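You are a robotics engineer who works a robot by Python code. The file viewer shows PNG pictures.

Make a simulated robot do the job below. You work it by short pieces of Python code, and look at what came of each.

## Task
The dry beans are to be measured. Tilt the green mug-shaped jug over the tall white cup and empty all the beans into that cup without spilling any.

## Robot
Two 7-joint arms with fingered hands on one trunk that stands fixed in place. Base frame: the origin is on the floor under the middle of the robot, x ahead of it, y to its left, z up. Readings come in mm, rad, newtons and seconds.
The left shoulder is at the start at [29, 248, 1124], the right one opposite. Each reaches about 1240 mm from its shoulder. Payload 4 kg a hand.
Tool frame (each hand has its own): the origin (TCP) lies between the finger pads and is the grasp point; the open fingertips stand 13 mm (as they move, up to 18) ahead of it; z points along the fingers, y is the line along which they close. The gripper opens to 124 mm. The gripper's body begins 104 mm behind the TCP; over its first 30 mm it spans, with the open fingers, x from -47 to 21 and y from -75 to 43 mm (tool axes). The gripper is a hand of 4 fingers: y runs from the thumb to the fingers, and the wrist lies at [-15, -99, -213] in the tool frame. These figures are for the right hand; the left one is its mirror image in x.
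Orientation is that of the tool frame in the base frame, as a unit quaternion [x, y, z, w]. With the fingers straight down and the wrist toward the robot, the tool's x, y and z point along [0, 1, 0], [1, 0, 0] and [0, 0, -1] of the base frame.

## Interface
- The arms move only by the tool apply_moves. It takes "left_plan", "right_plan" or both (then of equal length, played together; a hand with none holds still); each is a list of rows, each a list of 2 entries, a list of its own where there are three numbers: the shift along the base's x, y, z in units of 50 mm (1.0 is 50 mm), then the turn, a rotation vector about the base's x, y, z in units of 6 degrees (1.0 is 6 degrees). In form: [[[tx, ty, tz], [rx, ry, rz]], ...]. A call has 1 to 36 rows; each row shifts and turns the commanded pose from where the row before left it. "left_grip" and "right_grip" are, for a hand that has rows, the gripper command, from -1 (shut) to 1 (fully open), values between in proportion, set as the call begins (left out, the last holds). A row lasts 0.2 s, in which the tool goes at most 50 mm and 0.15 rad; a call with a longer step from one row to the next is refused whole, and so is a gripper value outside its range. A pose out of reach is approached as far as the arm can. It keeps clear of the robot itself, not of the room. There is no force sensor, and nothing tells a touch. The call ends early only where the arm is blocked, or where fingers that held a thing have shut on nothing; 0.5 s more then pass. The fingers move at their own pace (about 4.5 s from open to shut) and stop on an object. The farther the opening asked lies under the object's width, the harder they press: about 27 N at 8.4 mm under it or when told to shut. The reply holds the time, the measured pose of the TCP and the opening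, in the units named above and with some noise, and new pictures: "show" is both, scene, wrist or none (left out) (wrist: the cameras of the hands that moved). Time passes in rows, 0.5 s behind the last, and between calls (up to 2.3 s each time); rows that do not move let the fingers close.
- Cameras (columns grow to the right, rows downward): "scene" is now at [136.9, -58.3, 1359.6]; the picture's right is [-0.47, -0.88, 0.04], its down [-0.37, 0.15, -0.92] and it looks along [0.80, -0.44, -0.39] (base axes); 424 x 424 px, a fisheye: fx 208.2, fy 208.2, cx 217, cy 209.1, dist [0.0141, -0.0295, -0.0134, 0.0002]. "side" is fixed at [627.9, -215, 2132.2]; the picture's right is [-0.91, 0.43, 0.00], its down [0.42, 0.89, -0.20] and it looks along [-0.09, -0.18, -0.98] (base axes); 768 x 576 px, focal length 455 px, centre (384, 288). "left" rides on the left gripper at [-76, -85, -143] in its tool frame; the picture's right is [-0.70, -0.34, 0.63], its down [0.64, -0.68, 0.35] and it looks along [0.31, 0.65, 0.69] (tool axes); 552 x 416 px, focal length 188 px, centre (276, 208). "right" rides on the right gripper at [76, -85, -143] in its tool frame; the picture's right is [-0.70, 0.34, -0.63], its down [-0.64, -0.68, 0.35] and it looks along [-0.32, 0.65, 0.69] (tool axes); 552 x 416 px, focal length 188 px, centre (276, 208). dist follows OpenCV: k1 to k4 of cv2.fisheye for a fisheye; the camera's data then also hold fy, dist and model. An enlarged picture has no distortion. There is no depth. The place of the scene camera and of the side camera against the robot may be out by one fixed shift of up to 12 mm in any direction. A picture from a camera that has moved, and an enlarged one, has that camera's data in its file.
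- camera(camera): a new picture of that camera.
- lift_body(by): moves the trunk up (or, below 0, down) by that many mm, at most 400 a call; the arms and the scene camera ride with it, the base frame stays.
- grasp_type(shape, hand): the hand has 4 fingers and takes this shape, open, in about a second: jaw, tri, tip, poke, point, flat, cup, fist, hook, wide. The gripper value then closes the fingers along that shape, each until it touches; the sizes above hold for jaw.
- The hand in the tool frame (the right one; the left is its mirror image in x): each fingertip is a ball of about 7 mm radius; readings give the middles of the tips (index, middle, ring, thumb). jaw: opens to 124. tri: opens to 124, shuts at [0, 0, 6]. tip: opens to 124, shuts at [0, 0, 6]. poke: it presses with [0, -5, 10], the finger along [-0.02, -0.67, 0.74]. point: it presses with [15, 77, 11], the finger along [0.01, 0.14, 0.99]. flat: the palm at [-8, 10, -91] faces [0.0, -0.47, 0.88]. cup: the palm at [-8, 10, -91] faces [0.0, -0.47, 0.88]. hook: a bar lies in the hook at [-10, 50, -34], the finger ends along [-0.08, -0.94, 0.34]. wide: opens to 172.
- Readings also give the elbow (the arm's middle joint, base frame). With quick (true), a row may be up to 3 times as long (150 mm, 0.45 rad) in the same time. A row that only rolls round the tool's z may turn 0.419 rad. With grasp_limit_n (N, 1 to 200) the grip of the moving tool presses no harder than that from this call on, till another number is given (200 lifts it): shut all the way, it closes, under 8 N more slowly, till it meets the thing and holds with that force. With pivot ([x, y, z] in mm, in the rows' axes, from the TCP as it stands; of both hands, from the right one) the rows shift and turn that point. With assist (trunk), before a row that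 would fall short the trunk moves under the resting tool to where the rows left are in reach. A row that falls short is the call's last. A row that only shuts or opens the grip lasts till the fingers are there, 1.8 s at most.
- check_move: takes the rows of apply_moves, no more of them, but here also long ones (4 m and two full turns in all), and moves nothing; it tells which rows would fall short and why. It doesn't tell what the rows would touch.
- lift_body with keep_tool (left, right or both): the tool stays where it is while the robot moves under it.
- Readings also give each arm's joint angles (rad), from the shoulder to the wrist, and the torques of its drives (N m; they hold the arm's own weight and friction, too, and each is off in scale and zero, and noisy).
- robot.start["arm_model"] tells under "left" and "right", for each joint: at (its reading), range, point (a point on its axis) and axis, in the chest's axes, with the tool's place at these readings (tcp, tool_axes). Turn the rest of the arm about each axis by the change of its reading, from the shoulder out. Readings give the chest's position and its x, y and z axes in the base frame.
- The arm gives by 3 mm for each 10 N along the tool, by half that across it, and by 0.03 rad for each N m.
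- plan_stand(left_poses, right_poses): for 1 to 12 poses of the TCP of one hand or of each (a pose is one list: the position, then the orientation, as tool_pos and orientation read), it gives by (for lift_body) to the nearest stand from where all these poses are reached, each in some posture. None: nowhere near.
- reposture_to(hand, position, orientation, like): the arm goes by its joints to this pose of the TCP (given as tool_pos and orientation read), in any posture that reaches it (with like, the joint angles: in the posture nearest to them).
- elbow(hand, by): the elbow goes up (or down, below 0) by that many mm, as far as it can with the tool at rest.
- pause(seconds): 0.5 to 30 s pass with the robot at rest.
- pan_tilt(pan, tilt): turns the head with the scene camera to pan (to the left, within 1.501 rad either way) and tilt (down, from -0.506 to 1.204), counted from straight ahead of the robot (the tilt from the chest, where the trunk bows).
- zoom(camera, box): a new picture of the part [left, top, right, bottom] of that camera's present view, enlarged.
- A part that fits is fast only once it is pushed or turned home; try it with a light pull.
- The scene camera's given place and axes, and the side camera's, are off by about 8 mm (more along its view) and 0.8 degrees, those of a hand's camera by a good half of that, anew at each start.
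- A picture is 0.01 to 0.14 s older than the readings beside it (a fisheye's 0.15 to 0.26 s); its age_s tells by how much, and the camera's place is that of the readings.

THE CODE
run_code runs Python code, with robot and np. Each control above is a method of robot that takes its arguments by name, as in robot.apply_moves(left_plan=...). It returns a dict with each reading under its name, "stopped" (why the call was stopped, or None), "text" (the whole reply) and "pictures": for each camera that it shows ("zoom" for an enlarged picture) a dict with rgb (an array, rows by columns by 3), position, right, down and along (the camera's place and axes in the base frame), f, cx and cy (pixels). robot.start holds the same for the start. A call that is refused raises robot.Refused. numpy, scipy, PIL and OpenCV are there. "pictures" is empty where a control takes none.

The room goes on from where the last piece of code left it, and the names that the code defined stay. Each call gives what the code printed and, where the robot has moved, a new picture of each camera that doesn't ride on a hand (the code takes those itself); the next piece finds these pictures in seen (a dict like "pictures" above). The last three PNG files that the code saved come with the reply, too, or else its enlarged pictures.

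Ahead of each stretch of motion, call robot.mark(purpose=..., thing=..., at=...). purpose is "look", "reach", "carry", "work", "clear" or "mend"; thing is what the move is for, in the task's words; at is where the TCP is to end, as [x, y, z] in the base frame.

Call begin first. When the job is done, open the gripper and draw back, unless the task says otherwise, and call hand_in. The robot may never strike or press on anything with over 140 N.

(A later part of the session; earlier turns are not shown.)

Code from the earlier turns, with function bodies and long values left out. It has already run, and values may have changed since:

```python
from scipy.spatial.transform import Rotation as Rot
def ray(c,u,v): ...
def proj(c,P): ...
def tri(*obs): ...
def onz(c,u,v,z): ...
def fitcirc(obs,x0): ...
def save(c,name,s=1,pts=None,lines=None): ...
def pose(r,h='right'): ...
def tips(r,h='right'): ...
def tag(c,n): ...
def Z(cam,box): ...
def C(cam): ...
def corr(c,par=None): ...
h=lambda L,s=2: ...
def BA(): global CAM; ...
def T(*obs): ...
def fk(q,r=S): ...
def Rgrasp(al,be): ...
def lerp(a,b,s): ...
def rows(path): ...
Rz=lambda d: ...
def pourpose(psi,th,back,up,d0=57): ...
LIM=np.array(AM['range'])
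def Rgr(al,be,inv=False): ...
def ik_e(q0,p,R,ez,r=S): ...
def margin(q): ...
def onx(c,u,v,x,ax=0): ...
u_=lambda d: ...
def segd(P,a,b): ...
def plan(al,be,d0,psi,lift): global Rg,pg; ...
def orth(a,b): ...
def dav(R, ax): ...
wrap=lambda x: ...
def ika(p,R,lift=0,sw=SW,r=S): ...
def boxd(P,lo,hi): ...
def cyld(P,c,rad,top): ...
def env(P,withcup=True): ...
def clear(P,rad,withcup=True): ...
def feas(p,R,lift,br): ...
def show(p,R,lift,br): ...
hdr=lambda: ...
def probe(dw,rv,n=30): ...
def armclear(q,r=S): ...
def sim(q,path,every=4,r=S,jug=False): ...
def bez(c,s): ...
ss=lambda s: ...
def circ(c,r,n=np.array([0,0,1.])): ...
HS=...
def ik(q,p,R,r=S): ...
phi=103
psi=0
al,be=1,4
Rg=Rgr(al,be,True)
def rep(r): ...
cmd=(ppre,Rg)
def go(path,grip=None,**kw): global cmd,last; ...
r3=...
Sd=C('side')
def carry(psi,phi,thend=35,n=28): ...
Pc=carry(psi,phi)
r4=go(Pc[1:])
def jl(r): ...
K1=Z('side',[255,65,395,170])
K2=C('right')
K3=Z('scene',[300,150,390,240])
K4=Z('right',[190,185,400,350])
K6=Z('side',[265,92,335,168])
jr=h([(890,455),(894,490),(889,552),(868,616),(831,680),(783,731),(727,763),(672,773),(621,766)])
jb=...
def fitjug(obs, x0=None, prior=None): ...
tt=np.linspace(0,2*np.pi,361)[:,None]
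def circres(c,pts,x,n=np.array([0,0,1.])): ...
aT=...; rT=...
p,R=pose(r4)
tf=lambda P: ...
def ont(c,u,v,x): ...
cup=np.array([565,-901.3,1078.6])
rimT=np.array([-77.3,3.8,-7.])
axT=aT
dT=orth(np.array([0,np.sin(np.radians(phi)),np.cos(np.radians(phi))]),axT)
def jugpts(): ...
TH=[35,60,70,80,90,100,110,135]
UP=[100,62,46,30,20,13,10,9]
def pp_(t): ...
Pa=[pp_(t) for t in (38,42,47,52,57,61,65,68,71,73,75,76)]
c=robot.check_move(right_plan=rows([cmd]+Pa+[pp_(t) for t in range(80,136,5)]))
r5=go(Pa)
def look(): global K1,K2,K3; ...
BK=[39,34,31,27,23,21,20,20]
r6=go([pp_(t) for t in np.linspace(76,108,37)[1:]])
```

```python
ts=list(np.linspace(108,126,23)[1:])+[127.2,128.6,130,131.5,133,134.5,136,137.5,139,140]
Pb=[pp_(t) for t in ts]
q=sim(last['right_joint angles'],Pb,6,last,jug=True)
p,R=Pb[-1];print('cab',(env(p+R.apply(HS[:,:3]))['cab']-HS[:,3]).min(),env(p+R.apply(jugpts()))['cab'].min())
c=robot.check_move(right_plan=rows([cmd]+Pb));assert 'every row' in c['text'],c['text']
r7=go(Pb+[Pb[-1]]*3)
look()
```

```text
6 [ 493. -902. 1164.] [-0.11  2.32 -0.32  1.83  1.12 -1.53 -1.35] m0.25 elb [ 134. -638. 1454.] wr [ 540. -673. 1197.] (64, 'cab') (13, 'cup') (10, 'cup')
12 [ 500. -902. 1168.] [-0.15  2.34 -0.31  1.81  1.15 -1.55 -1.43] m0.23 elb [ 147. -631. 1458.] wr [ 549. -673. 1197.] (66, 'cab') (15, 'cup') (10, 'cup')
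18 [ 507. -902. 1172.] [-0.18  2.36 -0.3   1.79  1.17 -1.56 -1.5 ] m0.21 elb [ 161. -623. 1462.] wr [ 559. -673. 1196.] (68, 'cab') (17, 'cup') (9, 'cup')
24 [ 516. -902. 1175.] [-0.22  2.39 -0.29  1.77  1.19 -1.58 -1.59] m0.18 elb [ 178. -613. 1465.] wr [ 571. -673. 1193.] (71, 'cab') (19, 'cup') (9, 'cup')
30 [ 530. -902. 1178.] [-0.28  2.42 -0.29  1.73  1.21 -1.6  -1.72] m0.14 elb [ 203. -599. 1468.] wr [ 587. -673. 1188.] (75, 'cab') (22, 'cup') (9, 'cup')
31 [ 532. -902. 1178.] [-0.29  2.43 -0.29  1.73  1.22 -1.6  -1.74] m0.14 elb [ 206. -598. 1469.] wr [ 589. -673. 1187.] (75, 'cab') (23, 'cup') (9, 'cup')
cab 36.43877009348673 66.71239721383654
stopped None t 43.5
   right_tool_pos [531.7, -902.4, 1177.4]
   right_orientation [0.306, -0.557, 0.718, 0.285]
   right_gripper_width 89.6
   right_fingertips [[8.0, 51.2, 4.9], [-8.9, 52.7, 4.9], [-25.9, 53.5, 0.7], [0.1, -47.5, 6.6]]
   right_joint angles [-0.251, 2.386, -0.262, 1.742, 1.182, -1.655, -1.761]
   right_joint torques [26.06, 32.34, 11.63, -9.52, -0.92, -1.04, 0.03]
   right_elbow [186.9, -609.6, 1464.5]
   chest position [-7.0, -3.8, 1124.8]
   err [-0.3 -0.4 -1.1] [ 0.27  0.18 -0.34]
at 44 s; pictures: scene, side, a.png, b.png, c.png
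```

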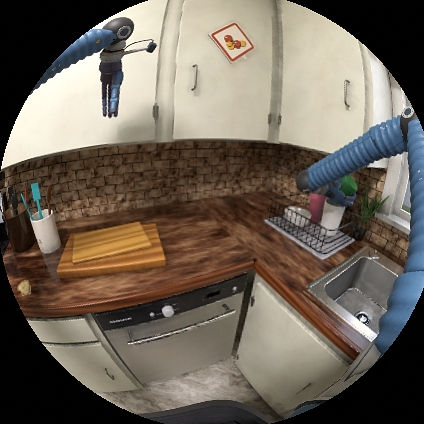

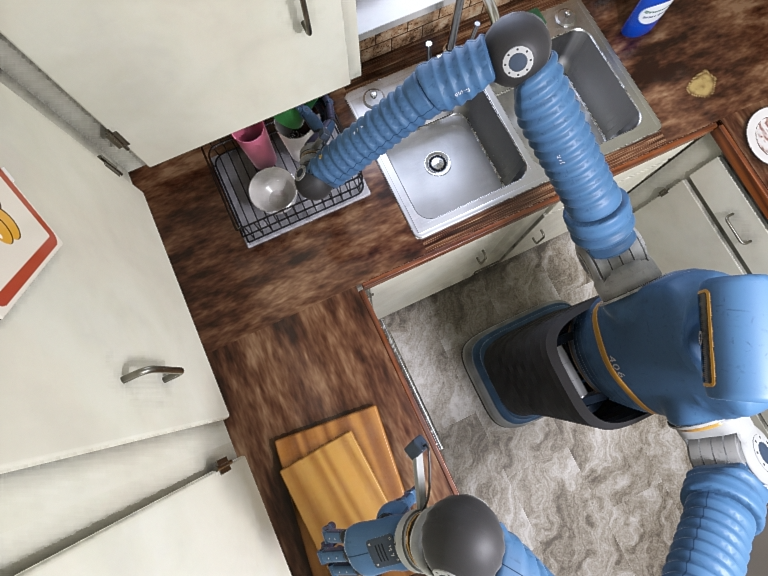

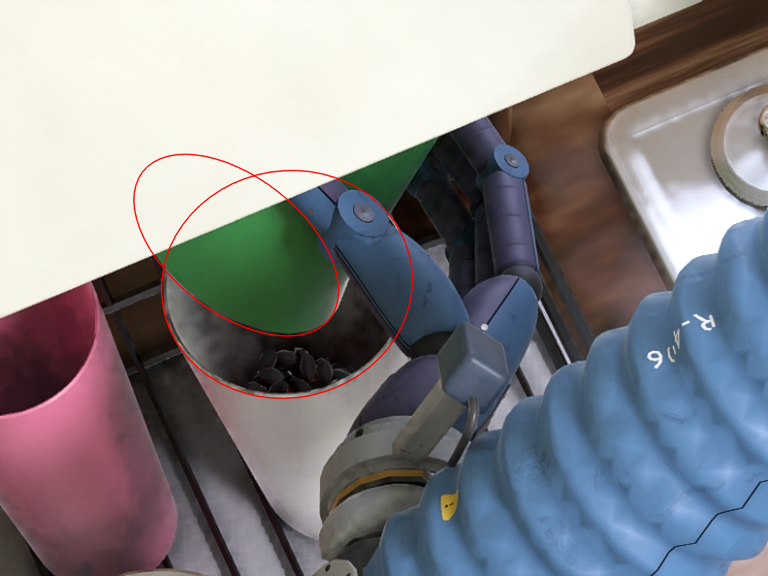

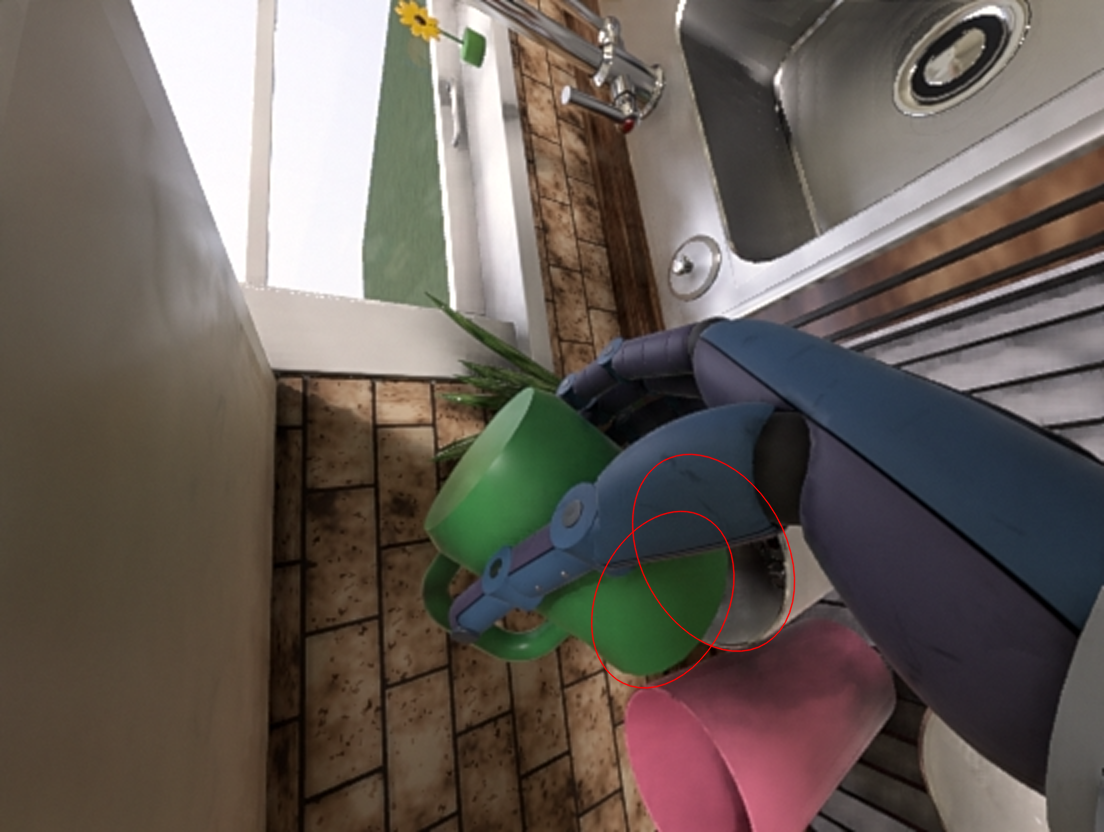

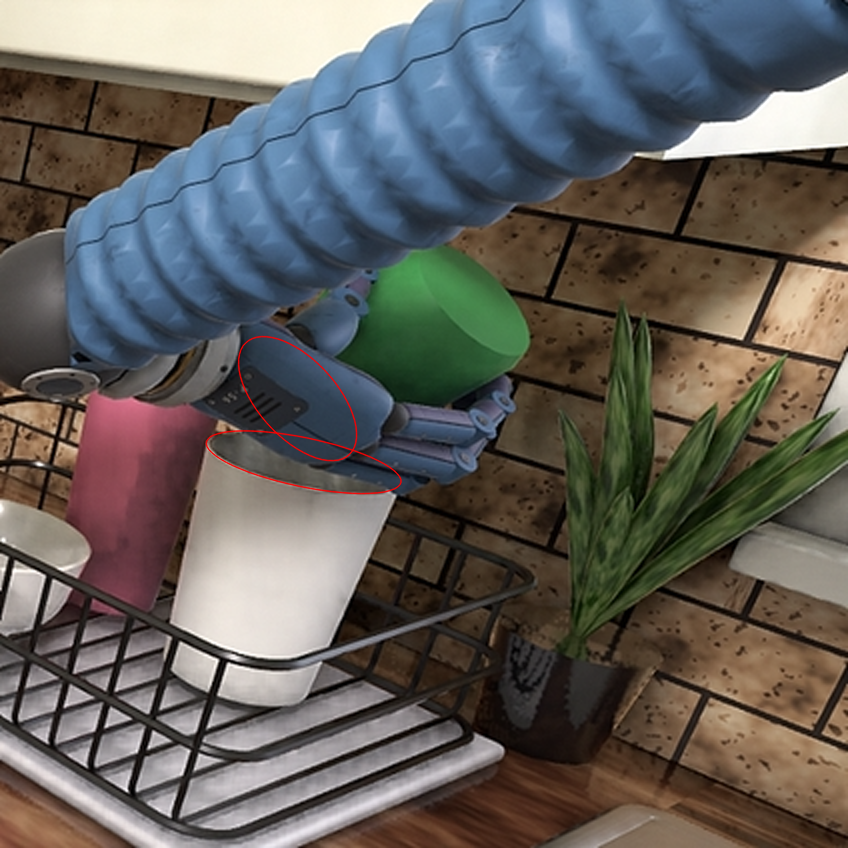

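```python
def ik2(q,p,R,r,g):
    if g>0:
        pp,RR,pts,axs=fk(q,r);J=np.concatenate([np.cross(axs,pp-pts).T/300,axs.T]);n=np.linalg.svd(J)[2][-1]
        push=np.maximum(LIM[:,0]+.4-q,0)-np.maximum(q-LIM[:,1]+.4,0);q=q+g*n*(n@push)
    return ik(q,p,R,r)
def run(q,path,g,r):
    q=np.array(q,float);Q=[]
    for p,R in path:q=ik2(q,p,R,r,g);Q.append(q)
    return Q
for g in (0.2,0.5,1.0,1.5): print(g,run(r3['right_joint angles'],Pc,g,r3)[-1].round(2),run(r4['right_joint angles'],Pa,g,r4)[-1].round(2),run(r6['right_joint angles'],Pb,g,r6)[-1].round(2))
print(r4['right_joint angles'],r5['right_joint angles'],r7['right_joint angles'])
U=[pp_(t) for t in (136,129,121,113,105,97,89,81,73,65,57,49,42)]
for g in (0,1.0):
    Q=run(last['right_joint angles'],U+Pc[::-1],g,last)
    for q in Q[::4]+Q[-1:]:print(g,fk(q)[0].round(),q.round(2),fk(q)[2][3].round(),armclear(q))
K1=Z('side',[265,92,335,150]);save(corr(K1),'a.png',1,None,jl(last))
```

```text
0.2 [ 0.05  2.48 -0.63  2.05  0.67 -1.02  0.23] [ 0.06  2.34 -0.5   1.97  0.98 -1.26 -0.69] [-0.25  2.31 -0.2   1.73  1.11 -1.72 -1.79]
0.5 [ 0.22  2.31 -0.6   2.05  0.65 -1.15  0.03] [ 0.14  2.25 -0.47  1.97  0.93 -1.35 -0.76] [-0.24  2.3  -0.2   1.73  1.1  -1.73 -1.79]
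1.0 [ 0.33  2.21 -0.59  2.05  0.62 -1.23 -0.09] [ 0.18  2.19 -0.46  1.97  0.9  -1.4  -0.8 ] [-0.24  2.3  -0.19  1.73  1.1  -1.73 -1.8 ]
1.5 [ 0.35  2.18 -0.6   2.05  0.61 -1.25 -0.11] [ 0.2   2.18 -0.46  1.97  0.89 -1.42 -0.81] [-0.24  2.3  -0.19  1.73  1.1  -1.74 -1.8 ]
[0.257, 2.292, -0.59, 2.059, 0.649, -1.183, -0.009] [0.115, 2.3, -0.487, 1.984, 0.953, -1.312, -0.73] [-0.251, 2.386, -0.262, 1.742, 1.182, -1.655, -1.761]
0 [ 526. -902. 1179.] [-0.24  2.36 -0.26  1.74  1.17 -1.64 -1.7 ] [ 183. -619. 1456.] (70, 'cab')
0 [ 482. -902. 1159.] [-0.02  2.23 -0.31  1.86  1.04 -1.56 -1.26] [  99. -666. 1427.] (58, 'cab')
0 [ 446. -902. 1145.] [ 0.26  2.13 -0.47  1.98  0.84 -1.45 -0.81] [  17. -698. 1386.] (66, 'cab')
0 [ 439. -902. 1144.] [ 0.5   2.07 -0.62  2.05  0.62 -1.36 -0.37] [ -34. -716. 1345.] (60, 'tap')
0 [ 460. -851. 1151.] [ 0.54  2.02 -0.57  2.13  0.53 -1.42 -0.23] [ -32. -726. 1323.] (52, 'tap')
0 [ 505. -747. 1160.] [ 0.63  1.95 -0.56  2.3   0.38 -1.33 -0.04] [ -35. -738. 1290.] (43, 'tap')
0 [ 555. -627. 1163.] [ 0.75  1.89 -0.62  2.43  0.21 -1.06  0.15] [ -35. -748. 1255.] (30, 'tap')
0 [ 596. -501. 1149.] [ 0.76  1.81 -0.62  2.46  0.13 -0.7   0.14] [ -12. -758. 1223.] (5, 'tap')
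0 [ 620. -386. 1112.] [ 0.7   1.65 -0.59  2.45  0.1  -0.4   0.01] [  43. -768. 1157.] (-42, 'tap')
0 [ 629. -299. 1044.] [ 0.64  1.44 -0.64  2.43  0.15 -0.29 -0.24] [ 100. -761. 1065.] (-8, 'tap')
0 [ 628. -267.  953.] [ 0.45  1.29 -0.62  2.4  -0.08 -0.3  -0.23] [ 114. -742.  982.] (7, 'c2')
0 [ 628. -266.  943.] [ 0.42  1.28 -0.61  2.39 -0.11 -0.3  -0.22] [ 112. -740.  974.] (-2, 'c2')
1.0 [ 526. -902. 1179.] [-0.23  2.32 -0.22  1.74  1.12 -1.69 -1.72] [ 172. -635. 1442.] (66, 'cab')
1.0 [ 482. -902. 1159.] [ 0.01  2.16 -0.28  1.86  0.99 -1.62 -1.3 ] [  86. -687. 1399.] (55, 'cab')
1.0 [ 446. -902. 1145.] [ 0.32  2.07 -0.47  1.98  0.81 -1.5  -0.86] [   8. -713. 1359.] (67, 'cab')
1.0 [ 439. -902. 1144.] [ 0.56  2.03 -0.64  2.05  0.6  -1.39 -0.41] [ -39. -724. 1324.] (45, 'tap')
1.0 [ 460. -851. 1151.] [ 0.6   1.98 -0.6   2.13  0.52 -1.44 -0.27] [ -35. -733. 1302.] (38, 'tap')
1.0 [ 505. -747. 1160.] [ 0.69  1.92 -0.59  2.3   0.37 -1.35 -0.08] [ -36. -743. 1272.] (31, 'tap')
1.0 [ 555. -627. 1163.] [ 0.8   1.87 -0.65  2.43  0.22 -1.06  0.12] [ -35. -751. 1243.] (24, 'tap')
1.0 [ 596. -501. 1149.] [ 0.81  1.8  -0.66  2.46  0.15 -0.7   0.11] [ -11. -760. 1214.] (1, 'tap')
1.0 [ 620. -386. 1112.] [ 0.75  1.64 -0.64  2.45  0.12 -0.4  -0.01] [  43. -768. 1154.] (-43, 'tap')
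1.0 [ 629. -299. 1044.] [ 0.69  1.45 -0.69  2.43  0.12 -0.29 -0.2 ] [ 100. -761. 1070.] (-11, 'tap')
1.0 [ 628. -267.  953.] [ 0.49  1.31 -0.67  2.4  -0.13 -0.31 -0.17] [ 116. -744.  990.] (10, 'c2')
1.0 [ 628. -266.  943.] [ 0.46  1.3  -0.66  2.39 -0.17 -0.3  -0.16] [ 115. -742.  982.] (0, 'c2')
at 44 s; pictures: a.png
```

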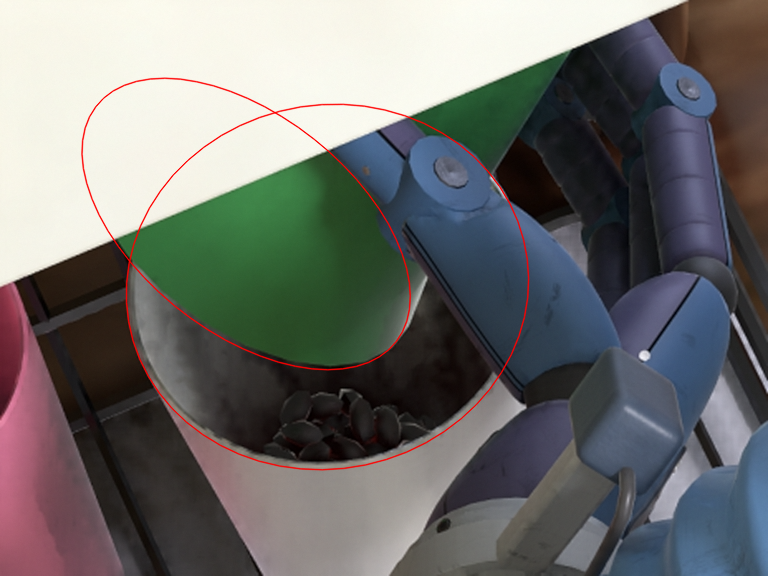

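```python
import itertools,time
pset=pose(r3)[0]+np.array([-1.5,-3.5,0.])
def back(t0,c1,c2,ya,yb,ta,tb,n=24):
    d0=al+phi;e=pp_(t0)[0]+[-3,0,8];top=pset+[0,0,25];P=[]
    for s in np.linspace(0,1,n+1):
        yaw=(psi-d0)*(1-ss((s-ya)/(yb-ya)));x=np.clip((s-ta)/(tb-ta),0,1);th=t0*(1-(ss(x) if ta>0 else 1-(1-x)**1.6))
        R=Rot.from_rotvec(u_(d0+yaw+90)*np.radians(th))*Rz(yaw)*Rg
        P.append((bez([e,e+c1,c2,top+[0,0,190],top],s),R))
    U=[(pp_(t)[0]+np.array([-3,0,8])*min(1,(140-t)/25),pp_(t)[1]) for t in np.linspace(136,t0,int(np.ceil((136-t0)/8))+1)[:-1]]
    return U+P
t_=time.time()
for c2x,(ya,yb),(ta,tb) in itertools.product((640,760),((0,.6),(0,.9),(.3,.95)),((0,.85),(.3,.9))):
    P=back(88,[15,140,40],[c2x,-550,1200],ya,yb,ta,tb)
    Q=run(last['right_joint angles'],P,0.5,last)
    print(c2x,ya,yb,ta,tb,min(armclear(q) for q in Q),fk(Q[-1])[2][3].round(),Q[-1].round(2),min(margin(q).min() for q in Q).round(2),min(clear(p+R.apply(HS[:,:3]),HS[:,3]) for p,R in P[8:]))
print(time.time()-t_)
```

```text
640 0 0.6 0 0.85 (-48, 'tap') [ 127. -753. 1039.] [ 0.79  1.38 -0.97  2.41 -0.32 -0.33  0.09] 0.08 (28, 'cup')
640 0 0.6 0.3 0.9 (-48, 'tap') [ 114. -746.  995.] [ 0.48  1.32 -0.63  2.41 -0.06 -0.31 -0.22] 0.08 (28, 'cup')
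640 0 0.9 0 0.85 (-51, 'tap') [ 114. -745.  994.] [ 0.48  1.31 -0.62  2.41 -0.05 -0.31 -0.23] 0.05 (27, 'cup')
640 0 0.9 0.3 0.9 (-50, 'tap') [ 102. -732.  944.] [ 0.3   1.22 -0.41  2.41  0.27 -0.32 -0.6 ] 0.04 (27, 'cup')
   short 0.026
   short 0.035
   short 0.022
640 0.3 0.95 0 0.85 (-5, 'tap') [ 173. -746. 1175.] [-0.94  1.82  0.64  2.41 -0.83 -0.5   0.74] 0.01 (26, 'cup')
   short 0.006
   short 0.029
   short 0.023
640 0.3 0.95 0.3 0.9 (-8, 'tap') [ 169. -748. 1163.] [-1.01  1.8   0.72  2.41 -0.81 -0.48  0.7 ] 0.01 (26, 'cup')
760 0 0.6 0 0.85 (-83, 'c2') [  92. -710.  892.] [ 0.21  1.12 -0.26  2.41  0.55 -0.37 -0.93] 0.09 (26, 'cup')
760 0 0.6 0.3 0.9 (-129, 'c2') [  85. -685.  846.] [ 0.16  1.01 -0.17  2.41  0.73 -0.44 -1.16] 0.09 (25, 'cup')
760 0 0.9 0 0.85 (-49, 'tap') [ 100. -728.  932.] [ 0.28  1.2  -0.37  2.41  0.34 -0.33 -0.68] 0.09 (25, 'cup')
760 0 0.9 0.3 0.9 (-39, 'tap') [ 166. -750. 1157.] [-1.05  1.79  0.77  2.41 -0.79 -0.47  0.67] 0.09 (24, 'cup')
760 0.3 0.95 0 0.85 (8, 'tap') [ 173. -746. 1174.] [-0.95  1.82  0.65  2.41 -0.83 -0.5   0.73] 0.05 (25, 'cup')
760 0.3 0.95 0.3 0.9 (3, 'tap') [ 167. -749. 1160.] [-1.03  1.8   0.75  2.41 -0.8  -0.48  0.69] 0.05 (24, 'cup')
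0.5417468547821045
at 44 s; pictures: none, as the robot has not moved
```

```python
top=pset+[0,0,100]
qs,q4,qw,*_=ika(top,Rg,0,np.array([38]),last);qtop=np.concatenate([qs[0][0],[q4],qw[0][0]]);print(qtop)
def out(t0,end,dy,t1,n=12):
    d0=al+phi;e=pp_(t0)[0]+[-3,0,8];P=[]
    for s in np.linspace(0,1,n+1):
        yaw=psi-d0+dy*ss(s);th=t1+(t0-t1)*(1-s)**1.15
        R=Rot.from_rotvec(u_(d0+yaw+90)*np.radians(th))*Rz(yaw)*Rg
        P.append((bez([e,e+[-25,20,25],np.array(end)+[-60,-90,0],end],s),R))
    U=[(pp_(t)[0]+np.array([-3,0,8])*min(1,(140-t)/25),pp_(t)[1]) for t in np.linspace(136,t0,int(np.ceil((136-t0)/7))+1)[:-1]]
    return U+P
J=jugpts()
for end,dy,t1 in (([540,-680,1175],10,10),([570,-680,1175],0,15)):
    P=out(90,end,dy,t1);Q=run(last['right_joint angles'],P,0.5,last)
    for q,(p,R) in list(zip(Q,P))[1::2]:print(p.round(),q.round(2),fk(q)[2][3].round(),armclear(q),clear(p+R.apply(HS[:,:3]),HS[:,3]),clear(p+R.apply(J),0))
    for s in np.linspace(0,1,7)[1:]:
        q=Q[-1]*(1-s)+qtop*s;p,R,pts,_=fk(q,last);print('   j',p.round(),'tilt',np.degrees(np.arccos(R.apply(axT)[2])).round(),pts[3].round(),armclear(q),clear(p+R.apply(HS[:,:3]),HS[:,3]),clear(p+R.apply(J),0))
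```

```text
[-0.377  2.163  0.101  2.446 -0.937 -0.705  1.158]
[ 514. -902. 1178.] [-0.18  2.3  -0.24  1.77  1.11 -1.67 -1.63] [ 153. -642. 1441.] (63, 'cab') (22, 'cup') (13, 'cup')
[ 494. -902. 1174.] [-0.06  2.22 -0.26  1.82  1.05 -1.65 -1.46] [ 112. -667. 1422.] (56, 'cab') (20, 'cup') (17, 'cup')
[ 476. -902. 1164.] [ 0.05  2.16 -0.3   1.87  0.98 -1.61 -1.28] [  77. -686. 1402.] (55, 'cab') (16, 'cup') (20, 'cup')
[ 461. -902. 1155.] [ 0.17  2.11 -0.37  1.92  0.91 -1.57 -1.1 ] [  44. -700. 1383.] (58, 'cab') (13, 'cup') (28, 'cup')
[ 454. -885. 1165.] [ 0.3   2.09 -0.41  1.99  0.85 -1.53 -0.91] [  11. -708. 1368.] (71, 'cab') (22, 'cup') (54, 'cup')
[ 457. -856. 1171.] [ 0.41  2.05 -0.44  2.07  0.76 -1.51 -0.71] [ -10. -716. 1350.] (75, 'tap') (39, 'cup') (48, 'cab')
[ 469. -817. 1174.] [ 0.47  2.   -0.43  2.15  0.67 -1.51 -0.51] [ -16. -726. 1326.] (59, 'tap') (58, 'cup') (36, 'cab')
[ 487. -773. 1175.] [ 0.49  1.92 -0.37  2.21  0.56 -1.55 -0.34] [  -5. -740. 1291.] (34, 'tap') (82, 'rack') (32, 'cab')
[ 512. -726. 1175.] [ 0.43  1.78 -0.22  2.26  0.43 -1.64 -0.23] [  29. -758. 1232.] (-16, 'tap') (97, 'rack') (45, 'cab')
[ 540. -680. 1175.] [-0.1   1.72  0.32  2.27  0.32 -1.73 -0.1 ] [  80. -760. 1206.] (-35, 'tap') (113, 'rack') (76, 'cab')
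   j [ 588. -639. 1192.] tilt 8.0 [  93. -753. 1237.] (-12, 'tap') (153, 'rack') (116, 'cab')
   j [ 630. -578. 1199.] tilt 16.0 [ 108. -743. 1268.] (17, 'tap') (142, 'c2') (158, 'rack')
   j [ 660. -501. 1189.] tilt 20.0 [ 126. -730. 1297.] (49, 'tap') (122, 'c2') (202, 'cab2')
   j [ 671. -417. 1158.] tilt 18.0 [ 147. -715. 1323.] (85, 'tap') (104, 'c2') (200, 'cab2')
   j [ 661. -336. 1107.] tilt 11.0 [ 170. -697. 1347.] (121, 'tap') (91, 'c2') (154, 'c1')
   j [ 627. -270. 1040.] tilt 1.0 [ 195. -678. 1368.] (135, 'c2') (84, 'c2') (93, 'c1')
[ 514. -902. 1178.] [-0.18  2.3  -0.24  1.77  1.11 -1.67 -1.63] [ 153. -642. 1441.] (63, 'cab') (22, 'cup') (13, 'cup')
[ 494. -902. 1174.] [-0.06  2.22 -0.26  1.82  1.05 -1.65 -1.46] [ 112. -667. 1422.] (56, 'cab') (20, 'cup') (17, 'cup')
[ 476. -902. 1164.] [ 0.05  2.16 -0.3   1.87  0.98 -1.61 -1.28] [  77. -686. 1402.] (55, 'cab') (16, 'cup') (20, 'cup')
[ 461. -902. 1155.] [ 0.17  2.11 -0.37  1.92  0.91 -1.57 -1.1 ] [  44. -700. 1383.] (58, 'cab') (13, 'cup') (28, 'cup')
[ 456. -885. 1165.] [ 0.28  2.08 -0.39  1.98  0.86 -1.55 -0.91] [  17. -708. 1368.] (70, 'cab') (20, 'cup') (53, 'cup')
[ 465. -856. 1171.] [ 0.33  2.04 -0.36  2.03  0.79 -1.57 -0.72] [  10. -718. 1348.] (72, 'tap') (33, 'cup') (50, 'cab')
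[ 484. -817. 1174.] [ 0.31  1.97 -0.26  2.08  0.7  -1.62 -0.54] [  22. -731. 1319.] (48, 'tap') (50, 'cup') (37, 'cab')
[ 510. -773. 1175.] [ 0.17  1.9  -0.06  2.11  0.61 -1.7  -0.35] [  52. -740. 1293.] (21, 'tap') (79, 'rack') (32, 'cab')
[ 539. -726. 1175.] [-0.07  1.94  0.16  2.13  0.57 -1.74 -0.11] [  95. -732. 1306.] (40, 'tap') (91, 'rack') (45, 'cab')
[ 570. -680. 1175.] [-0.24  2.04  0.3   2.13  0.58 -1.77  0.13] [ 142. -708. 1342.] (97, 'tap') (105, 'rack') (75, 'cab')
   j [ 623. -645. 1175.] tilt 6.0 [ 151. -703. 1346.] (107, 'tap') (131, 'rack') (108, 'rack')
   j [ 667. -587. 1172.] tilt 10.0 [ 159. -698. 1351.] (117, 'tap') (132, 'c2') (130, 'rack')
   j [ 693. -511. 1158.] tilt 14.0 [ 168. -693. 1356.] (128, 'tap') (109, 'c2') (171, 'cab2')
   j [ 696. -425. 1132.] tilt 13.0 [ 177. -688. 1360.] (138, 'tap') (93, 'c2') (177, 'c2')
   j [ 673. -341. 1091.] tilt 8.0 [ 186. -683. 1364.] (149, 'c2') (83, 'c1') (140, 'c1')
   j [ 627. -270. 1040.] tilt 1.0 [ 195. -678. 1368.] (135, 'c2') (84, 'c2') (93, 'c1')
at 44 s; pictures: none, as the robot has not moved
```

```python
def out2(end,t1,dy=0,n=14):
    d0=al+phi;e=cmd[0];P=[]
    for s in np.linspace(0,1,n+1)[1:]:
        yaw=psi-d0+dy*ss(s);th=t1+(140-t1)*(1-s)**1.5
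        R=Rot.from_rotvec(u_(d0+yaw+90)*np.radians(th))*Rz(yaw)*Rg
        P.append((bez([e,e+[-60,0,0],e+[-30,40,0],np.array(end)+[-15,-60,0],end],s),R))
    return P
for end,t1 in (([560,-670,1180],75),([580,-660,1180],50)):
    P=out2(end,t1)
    for g in (0,1.5): print(g,min(armclear(q) for q in run(last['right_joint angles'],P,g,last)))
    Q=run(last['right_joint angles'],P,0.5,last)
    for q,(p,R) in list(zip(Q,P)):print(p.round(),np.degrees(np.arccos(R.apply(axT)[2])).round(),q.round(2),fk(q)[2][3].round(),armclear(q),clear(p+R.apply(HS[:,:3]),HS[:,3]),clear(p+R.apply(J),0))
    for s in np.linspace(0,1,7)[1:]:
        q=Q[-1]*(1-s)+qtop*s;p,R,pts,_=fk(q,last);print('   j',p.round(),'tilt',np.degrees(np.arccos(R.apply(axT)[2])).round(),pts[3].round(),armclear(q),clear(p+R.apply(HS[:,:3]),HS[:,3]),clear(p+R.apply(J),0))
```

```text
0 (69, 'cab')
1.5 (61, 'cab')
[ 518. -901. 1178.] 133.0 [-0.2   2.33 -0.25  1.76  1.14 -1.66 -1.67] [ 165. -631. 1449.] (67, 'cab') (25, 'cup') (11, 'cup')
[ 508. -897. 1178.] 126.0 [-0.15  2.29 -0.24  1.79  1.11 -1.66 -1.59] [ 144. -645. 1441.] (65, 'cab') (25, 'cup') (15, 'cup')
[ 502. -889. 1179.] 120.0 [-0.11  2.26 -0.23  1.82  1.09 -1.67 -1.5 ] [ 127. -656. 1433.] (67, 'cab') (23, 'cup') (19, 'cup')
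[ 501. -879. 1179.] 114.0 [-0.08  2.23 -0.22  1.85  1.07 -1.67 -1.41] [ 117. -663. 1427.] (72, 'cab') (21, 'cup') (24, 'cup')
[ 502. -865. 1179.] 108.0 [-0.06  2.21 -0.19  1.87  1.06 -1.67 -1.33] [ 110. -668. 1422.] (79, 'cab') (21, 'cup') (29, 'cup')
[ 505. -849. 1179.] 103.0 [-0.05  2.2  -0.16  1.9   1.06 -1.68 -1.24] [ 109. -671. 1418.] (89, 'cab') (24, 'cup') (35, 'cup')
[ 511. -829. 1179.] 98.0 [-0.06  2.2  -0.12  1.92  1.06 -1.69 -1.15] [ 111. -671. 1416.] (100, 'cab') (31, 'cup') (45, 'cup')
[ 518. -808. 1179.] 93.0 [-0.08  2.2  -0.08  1.94  1.06 -1.69 -1.06] [ 116. -670. 1416.] (113, 'cab') (46, 'cup') (59, 'cup')
[ 525. -784. 1179.] 88.0 [-0.1   2.21 -0.03  1.96  1.07 -1.7  -0.97] [ 125. -667. 1418.] (126, 'cab') (47, 'rack') (72, 'cab')
[ 533. -760. 1180.] 84.0 [-0.14  2.22  0.02  1.98  1.08 -1.71 -0.89] [ 135. -662. 1422.] (139, 'cab') (49, 'rack') (70, 'cab')
[ 541. -735. 1180.] 81.0 [-0.17  2.24  0.07  2.    1.1  -1.72 -0.81] [ 148. -655. 1426.] (149, 'cabh') (50, 'rack') (73, 'cab')
[ 548. -711. 1180.] 78.0 [-0.2   2.26  0.11  2.01  1.11 -1.73 -0.73] [ 160. -648. 1431.] (157, 'cabh') (56, 'rack') (82, 'cab')
[ 555. -689. 1180.] 76.0 [-0.23  2.28  0.16  2.02  1.13 -1.74 -0.67] [ 172. -639. 1436.] (165, 'cabh') (67, 'rack') (92, 'rack')
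[ 560. -670. 1180.] 75.0 [-0.26  2.3   0.19  2.03  1.15 -1.75 -0.63] [ 184. -631. 1441.] (170, 'cabh') (75, 'rack') (96, 'rack')
   j [ 611. -657. 1166.] tilt 53.0 [ 187. -640. 1428.] (177, 'cab') (77, 'rack') (82, 'rack')
   j [ 661. -617. 1152.] tilt 36.0 [ 190. -648. 1417.] (177, 'cab') (110, 'rack') (95, 'rack')
   j [ 696. -547. 1135.] tilt 24.0 [ 192. -656. 1405.] (178, 'cab') (122, 'c2') (137, 'rack')
   j [ 706. -457. 1112.] tilt 15.0 [ 193. -663. 1392.] (169, 'c2') (88, 'c2') (156, 'c1')
   j [ 683. -358. 1080.] tilt 8.0 [ 194. -670. 1380.] (150, 'c2') (75, 'c2') (128, 'c1')
   j [ 627. -270. 1040.] tilt 1.0 [ 195. -678. 1368.] (135, 'c2') (84, 'c2') (93, 'c1')
0 (67, 'cab')
1.5 (60, 'cab')
[ 518. -901. 1178.] 130.0 [-0.2   2.32 -0.24  1.76  1.13 -1.65 -1.64] [ 161. -635. 1447.] (66, 'cab') (21, 'cup') (12, 'cup')
[ 508. -896. 1178.] 121.0 [-0.13  2.27 -0.23  1.8   1.1  -1.65 -1.52] [ 136. -652. 1436.] (63, 'cab') (19, 'cup') (18, 'cup')
[ 503. -889. 1179.] 112.0 [-0.08  2.23 -0.22  1.83  1.07 -1.65 -1.4 ] [ 116. -664. 1425.] (64, 'cab') (17, 'cup') (25, 'cup')
[ 502. -878. 1179.] 104.0 [-0.04  2.2  -0.21  1.85  1.04 -1.64 -1.29] [ 103. -674. 1415.] (69, 'cab') (17, 'cup') (34, 'cup')
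[ 504. -864. 1179.] 96.0 [-0.01  2.17 -0.18  1.88  1.01 -1.64 -1.17] [  95. -681. 1407.] (77, 'cab') (20, 'cup') (43, 'cup')
[ 510. -847. 1179.] 88.0 [-0.01  2.15 -0.15  1.91  0.99 -1.64 -1.06] [  93. -685. 1400.] (87, 'cab') (25, 'cup') (54, 'cup')
[ 517. -826. 1179.] 81.0 [-0.02  2.14 -0.1   1.94  0.98 -1.64 -0.94] [  95. -688. 1395.] (98, 'cab') (36, 'cup') (61, 'cup')
[ 526. -804. 1179.] 75.0 [-0.04  2.13 -0.05  1.96  0.96 -1.65 -0.83] [ 101. -689. 1392.] (111, 'cab') (52, 'cup') (55, 'cab')
[ 536. -779. 1179.] 69.0 [-0.08  2.14  0.01  1.98  0.95 -1.66 -0.71] [ 112. -687. 1392.] (124, 'cab') (57, 'rack') (49, 'cab')
[ 547. -753. 1180.] 63.0 [-0.12  2.15  0.07  2.    0.94 -1.67 -0.6 ] [ 125. -682. 1396.] (136, 'cab') (62, 'rack') (49, 'cab')
[ 557. -727. 1180.] 58.0 [-0.17  2.17  0.13  2.02  0.95 -1.68 -0.5 ] [ 140. -675. 1401.] (147, 'cab') (66, 'rack') (56, 'cab')
[ 566. -702. 1180.] 54.0 [-0.21  2.2   0.18  2.03  0.95 -1.69 -0.4 ] [ 155. -666. 1409.] (157, 'cab') (74, 'rack') (69, 'cab')
[ 574. -679. 1180.] 51.0 [-0.25  2.22  0.22  2.04  0.96 -1.7  -0.32] [ 170. -656. 1416.] (165, 'cabh') (80, 'rack') (85, 'cab')
[ 580. -660. 1180.] 50.0 [-0.28  2.25  0.25  2.05  0.98 -1.71 -0.27] [ 182. -647. 1422.] (170, 'cabh') (88, 'rack') (95, 'rack')
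   j [ 631. -641. 1168.] tilt 33.0 [ 185. -653. 1412.] (173, 'cab') (104, 'rack') (93, 'rack')
   j [ 676. -596. 1156.] tilt 21.0 [ 188. -658. 1403.] (174, 'cab') (141, 'rack') (113, 'rack')
   j [ 704. -527. 1140.] tilt 14.0 [ 190. -663. 1395.] (176, 'cab') (115, 'c2') (155, 'cab2')
   j [ 708. -440. 1116.] tilt 11.0 [ 192. -668. 1386.] (170, 'c2') (89, 'c2') (163, 'c1')
   j [ 681. -350. 1082.] tilt 6.0 [ 193. -673. 1377.] (151, 'c2') (80, 'c2') (131, 'c1')
   j [ 627. -270. 1040.] tilt 1.0 [ 195. -678. 1368.] (135, 'c2') (84, 'c2') (93, 'c1')
at 44 s; pictures: none, as the robot has not moved
```

```python
P=out2([585,-655,1180],42,n=18)
print(min(armclear(q) for q in run(last['right_joint angles'],P,1.0,last)),min(clear(p+R.apply(HS[:,:3]),HS[:,3]) for p,R in P),min(clear(p+R.apply(J),0) for p,R in P))
c=robot.check_move(right_plan=rows([cmd]+P));assert 'every row' in c['text'],c['text']
robot.mark(purpose='carry',thing='green mug-shaped jug, back to its place',at=pset.round().tolist())
r8=go(P)
p,R=pose(r8);uv=proj(corr(Sd),p+R.apply(rimT))[0];print(uv)
K1=Z('side',[uv[0]-50,uv[1]-45,uv[0]+70,uv[1]+45]);save(corr(K1),'a.png',1,None,jl(last))
K2=Z('side',[200,80,380,215]);save(corr(K2),'b.png',1,None,jl(last))
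K3=C('right');save(corr(K3),'c.png',2,None,jl(last))
```

```text
(60, 'cab') (14, 'cup') (12, 'cup')
stopped None t 47.5
   right_tool_pos [586.3, -654.5, 1178.8]
   right_orientation [-0.341, -0.577, 0.705, -0.231]
   right_gripper_width 89.6
   right_fingertips [[8.4, 52.2, 5.4], [-8.7, 51.2, 5.9], [-25.9, 53.5, 0.7], [0.1, -47.5, 6.6]]
   right_joint angles [-0.271, 2.234, 0.274, 2.07, 0.922, -1.724, -0.161]
   right_joint torques [26.2, 27.23, 16.53, -6.52, -1.22, -0.75, 0.14]
   right_elbow [176.1, -652.2, 1416.2]
   chest position [-6.2, -3.6, 1124.8]
   err [ 1.3  0.5 -1.2] [-0.09  0.37 -0.09]
[292.239 189.969]
at 48 s; pictures: scene, side, a.png, b.png, c.png
```

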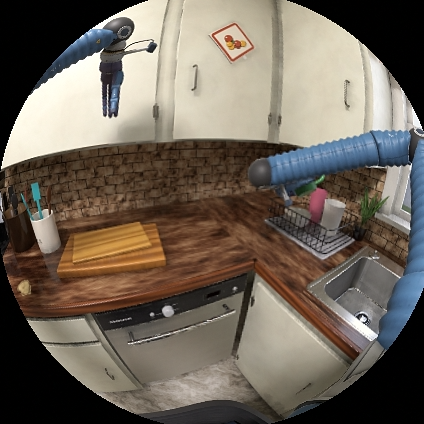

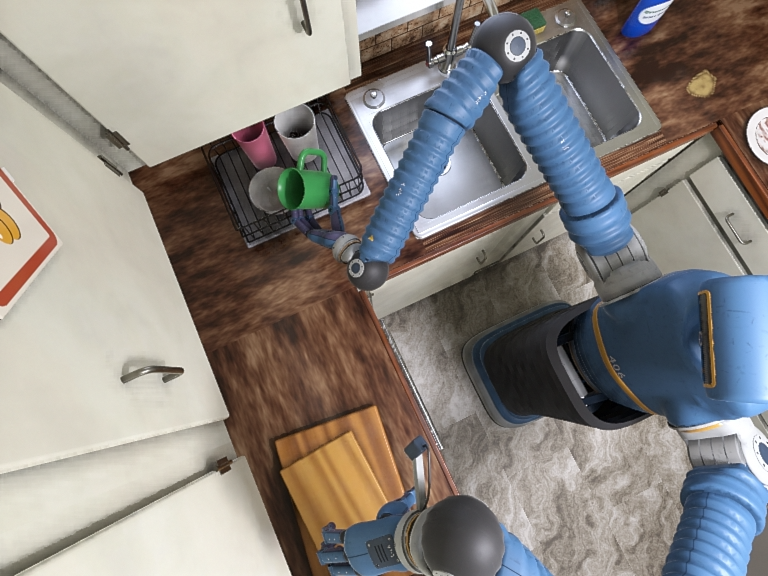

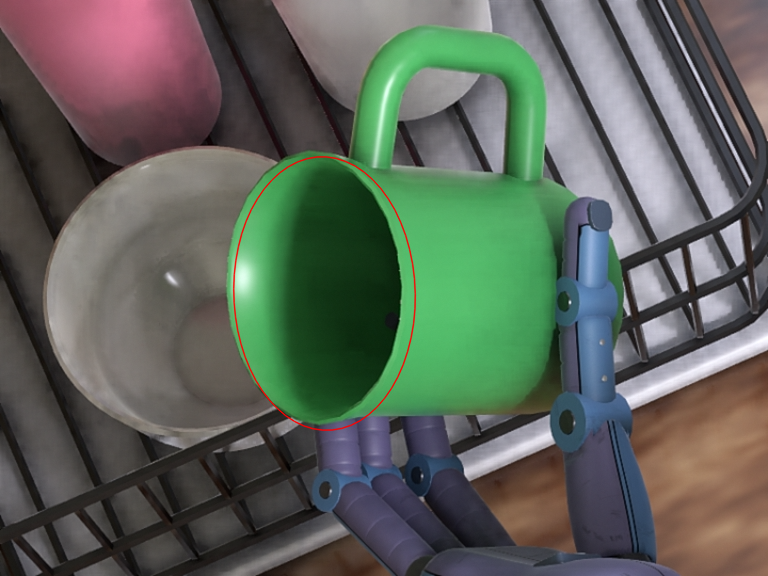

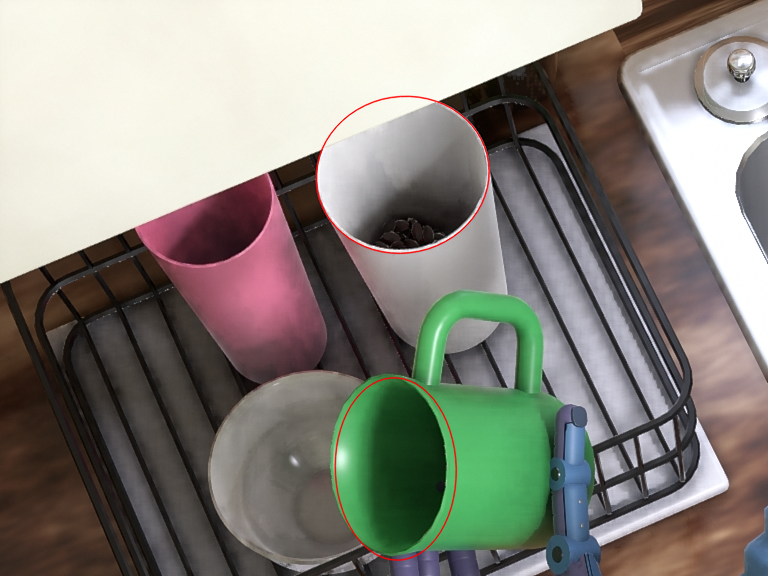

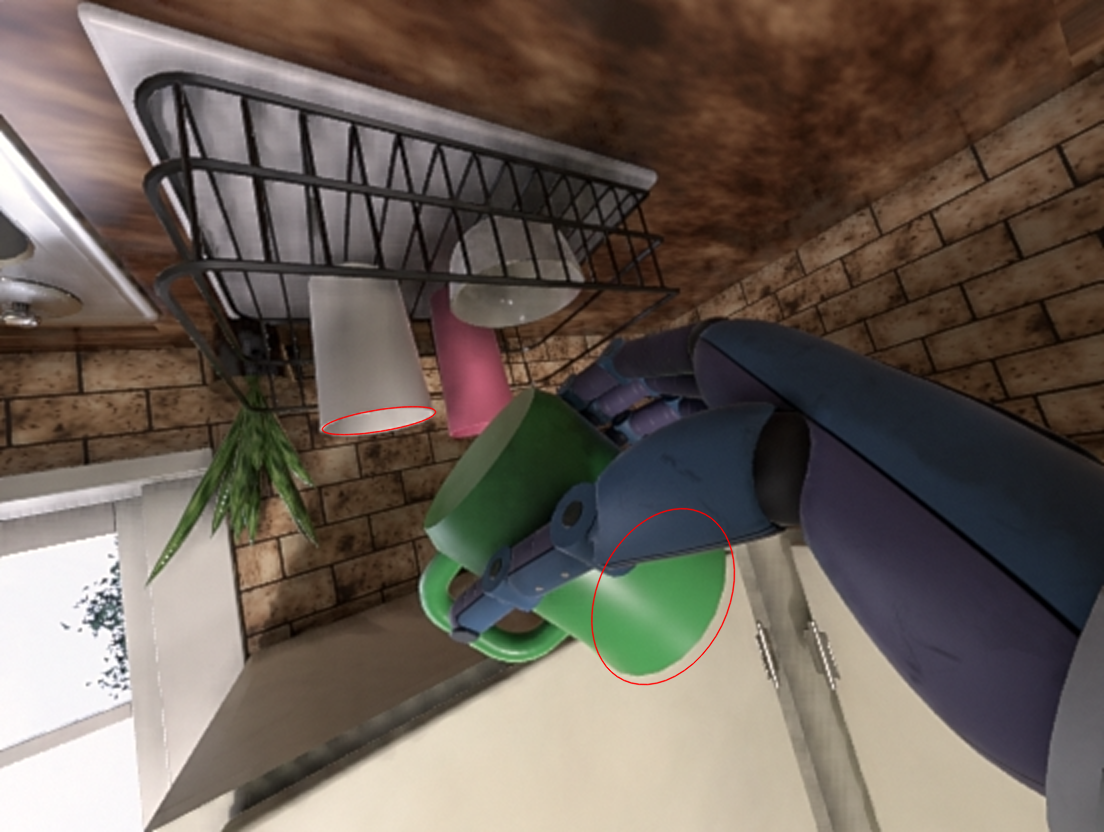

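```python
K4=Z('side',[290,182,316,202]);k=corr(K4);k['rgb']=(255*(k['rgb']/255.)**0.5).astype(np.uint8);save(k,'a.png',1,tips(last))
print(proj(corr(K1),tips(last)))
```

```text
[[416.072 332.687]
 [381.639 326.2  ]
 [343.464 338.027]
 [584.162 224.714]]
at 48 s; pictures: a.png
```

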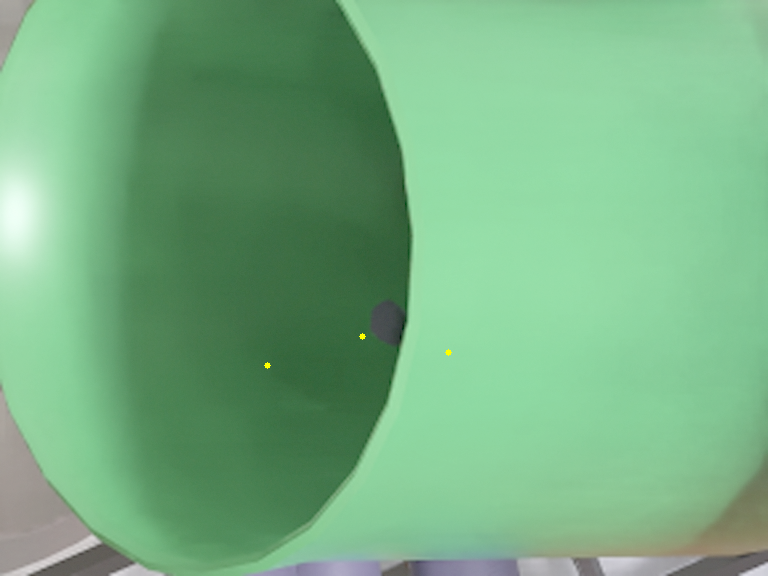

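```python
top=pset+[0,0,22]
def home(n=22):
    d0=al+phi;e=cmd[0];P=[]
    w=np.ones(n);w[:2]=[.5,.8];w[-3:]=[.9,.7,.4];sv=np.cumsum(w)/w.sum()
    for s in sv:
        yaw=(psi-d0)*(1-ss(s/.92));th=42*(1-ss(s/.6))
        R=Rot.from_rotvec(u_(d0+yaw+90)*np.radians(th))*Rz(yaw)*Rg
        P.append((bez([e,e+[110,110,0],[680,-330,1170],top+[0,0,130],top],s),R))
    return P
P=home(24)
for g in (0,0.5,1.5):
    Q=run(last['right_joint angles'],P,g,last);print(g,min(armclear(q) for q in Q),min(margin(q).min() for q in Q))
for q,(p,R) in list(zip(Q,P))[1::2]:print(p.round(),q.round(2),fk(q)[2][3].round(),armclear(q),clear(p+R.apply(HS[:,:3]),HS[:,3]),clear(p+R.apply(J),0))
rw=np.array(rows([cmd]+P));print((np.linalg.norm(rw[:,0],axis=1)*50).max(),(np.linalg.norm(rw[:,1],axis=1)*6).max())
print(robot.check_move(right_plan=rows([cmd]+P))['text'])
```

```text
0 (22, 'tap') 0.04137378155094629
0.5 (19, 'tap') 0.041377632643220696
1.5 (17, 'tap') 0.0413799479911412
[ 608. -627. 1180.] [-0.35  2.29  0.33  2.04  0.94 -1.7  -0.11] [ 209. -632. 1427.] (174, 'cabh') (112, 'rack') (108, 'rack')
[ 635. -579. 1178.] [-0.41  2.3   0.43  2.07  0.88 -1.69 -0.04] [ 232. -624. 1422.] (177, 'cab') (147, 'rack') (135, 'rack')
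[ 652. -528. 1174.] [-0.46  2.27  0.53  2.15  0.74 -1.65  0.05] [ 239. -633. 1405.] (170, 'cab') (193, 'cab2') (171, 'cab2')
[ 661. -476. 1166.] [-0.5   2.21  0.61  2.26  0.56 -1.57  0.14] [ 236. -654. 1377.] (159, 'cab') (191, 'cab2') (170, 'cab2')
[ 664. -427. 1155.] [-0.53  2.13  0.65  2.36  0.37 -1.42  0.22] [ 223. -678. 1345.] (157, 'cab') (176, 'c1') (179, 'cab2')
[ 661. -382. 1139.] [-0.55  2.03  0.65  2.43  0.18 -1.21  0.29] [ 201. -705. 1305.] (116, 'tap') (160, 'c1') (191, 'c1')
[ 655. -344. 1119.] [-0.57  1.92  0.64  2.47  0.02 -0.95  0.31] [ 176. -728. 1264.] (70, 'tap') (144, 'c1') (172, 'c1')
[ 647. -313. 1093.] [-0.61  1.84  0.63  2.47 -0.12 -0.7   0.32] [ 156. -743. 1228.] (37, 'tap') (124, 'c1') (147, 'c1')
[ 639. -291. 1062.] [-0.7   1.79  0.65  2.45 -0.31 -0.51  0.4 ] [ 145. -751. 1198.] (19, 'tap') (96, 'c2') (116, 'c1')
[ 632. -277. 1026.] [-0.84  1.77  0.7   2.43 -0.54 -0.42  0.54] [ 146. -753. 1177.] (18, 'tap') (74, 'c2') (80, 'c1')
[ 628. -270.  987.] [-0.88  1.81  0.63  2.42 -0.76 -0.47  0.7 ] [ 164. -748. 1181.] (36, 'tap') (57, 'c1') (40, 'c1')
[ 628. -270.  962.] [-0.85  1.87  0.52  2.41 -0.89 -0.55  0.81] [ 184. -740. 1198.] (51, 'c2') (32, 'c1') (15, 'c1')
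27.59239306744182 8.561266398750343
every row is in reach
right fingertips at the last pose, as now bent (base frame): [[631.0, -218.0, 954.0], [633.0, -218.0, 970.0], [629.0, -217.0, 988.0], [636.0, -318.0, 962.0]]
at 48 s; pictures: scene, side
```

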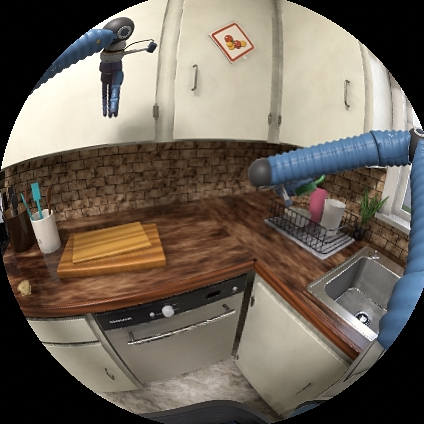

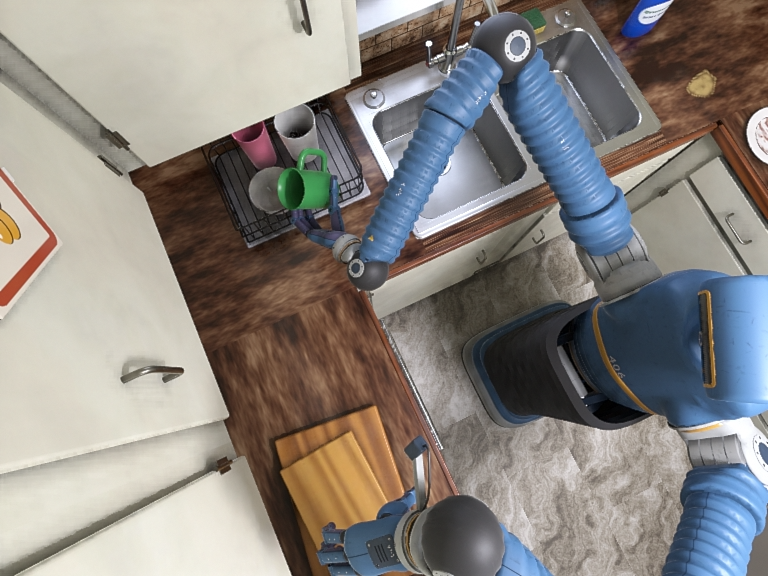

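```python
top=pset+[0,0,100]
for s in np.linspace(0,1,7)[1:]:
    q=np.array(last['right_joint angles'])*(1-s)+qtop*s;p,R,pts,_=fk(q,last);print(p.round(),armclear(q),clear(p+R.apply(HS[:,:3]),HS[:,3]),clear(p+R.apply(J),0))
last=r9=robot.reposture_to(hand='right',position=top.tolist(),orientation=Rg.as_quat().tolist(),like=qtop.tolist());rep(r9);cmd=(top,Rg)
K1=Z('side',[335,315,435,390]);k=corr(K1);k['rgb']=(255*(k['rgb']/255.)**0.7).astype(np.uint8);save(k,'a.png',1,tips(last),jl(last))
K2=Z('side',[200,80,400,250]);save(corr(K2),'b.png',1)
K3=Z('right',[190,185,400,350]);save(K3,'c.png',2)
```

```text
[ 632. -632. 1174.] (175, 'cab') (119, 'rack') (105, 'rack')
[ 677. -586. 1162.] (176, 'cab') (148, 'c2') (124, 'rack')
[ 704. -517. 1146.] (177, 'cab') (116, 'c2') (154, 'cab2')
[ 707. -433. 1120.] (172, 'tap') (93, 'c2') (167, 'c1')
[ 680. -346. 1084.] (152, 'c2') (81, 'c1') (134, 'c1')
[ 628. -270. 1040.] (135, 'c2') (84, 'c2') (93, 'c1')
stopped None t 51.0
   right_tool_pos [627.6, -269.3, 1039.5]
   right_orientation [-0.006, 0.732, 0.006, 0.682]
   right_gripper_width 89.6
   right_fingertips [[7.9, 51.0, 5.2], [-8.7, 51.2, 5.9], [-25.9, 53.5, 0.7], [0.1, -47.5, 6.6]]
   right_joint angles [-0.38, 2.1, 0.141, 2.459, -0.885, -0.653, 1.073]
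   right_joint torques [22.89, 24.22, 15.92, -1.16, -0.64, -1.34, 0.22]
   right_elbow [184.3, -694.3, 1345.5]
   chest position [-5.6, -2.2, 1124.0]
at 51 s; pictures: scene, side, a.png, b.png, c.png
```

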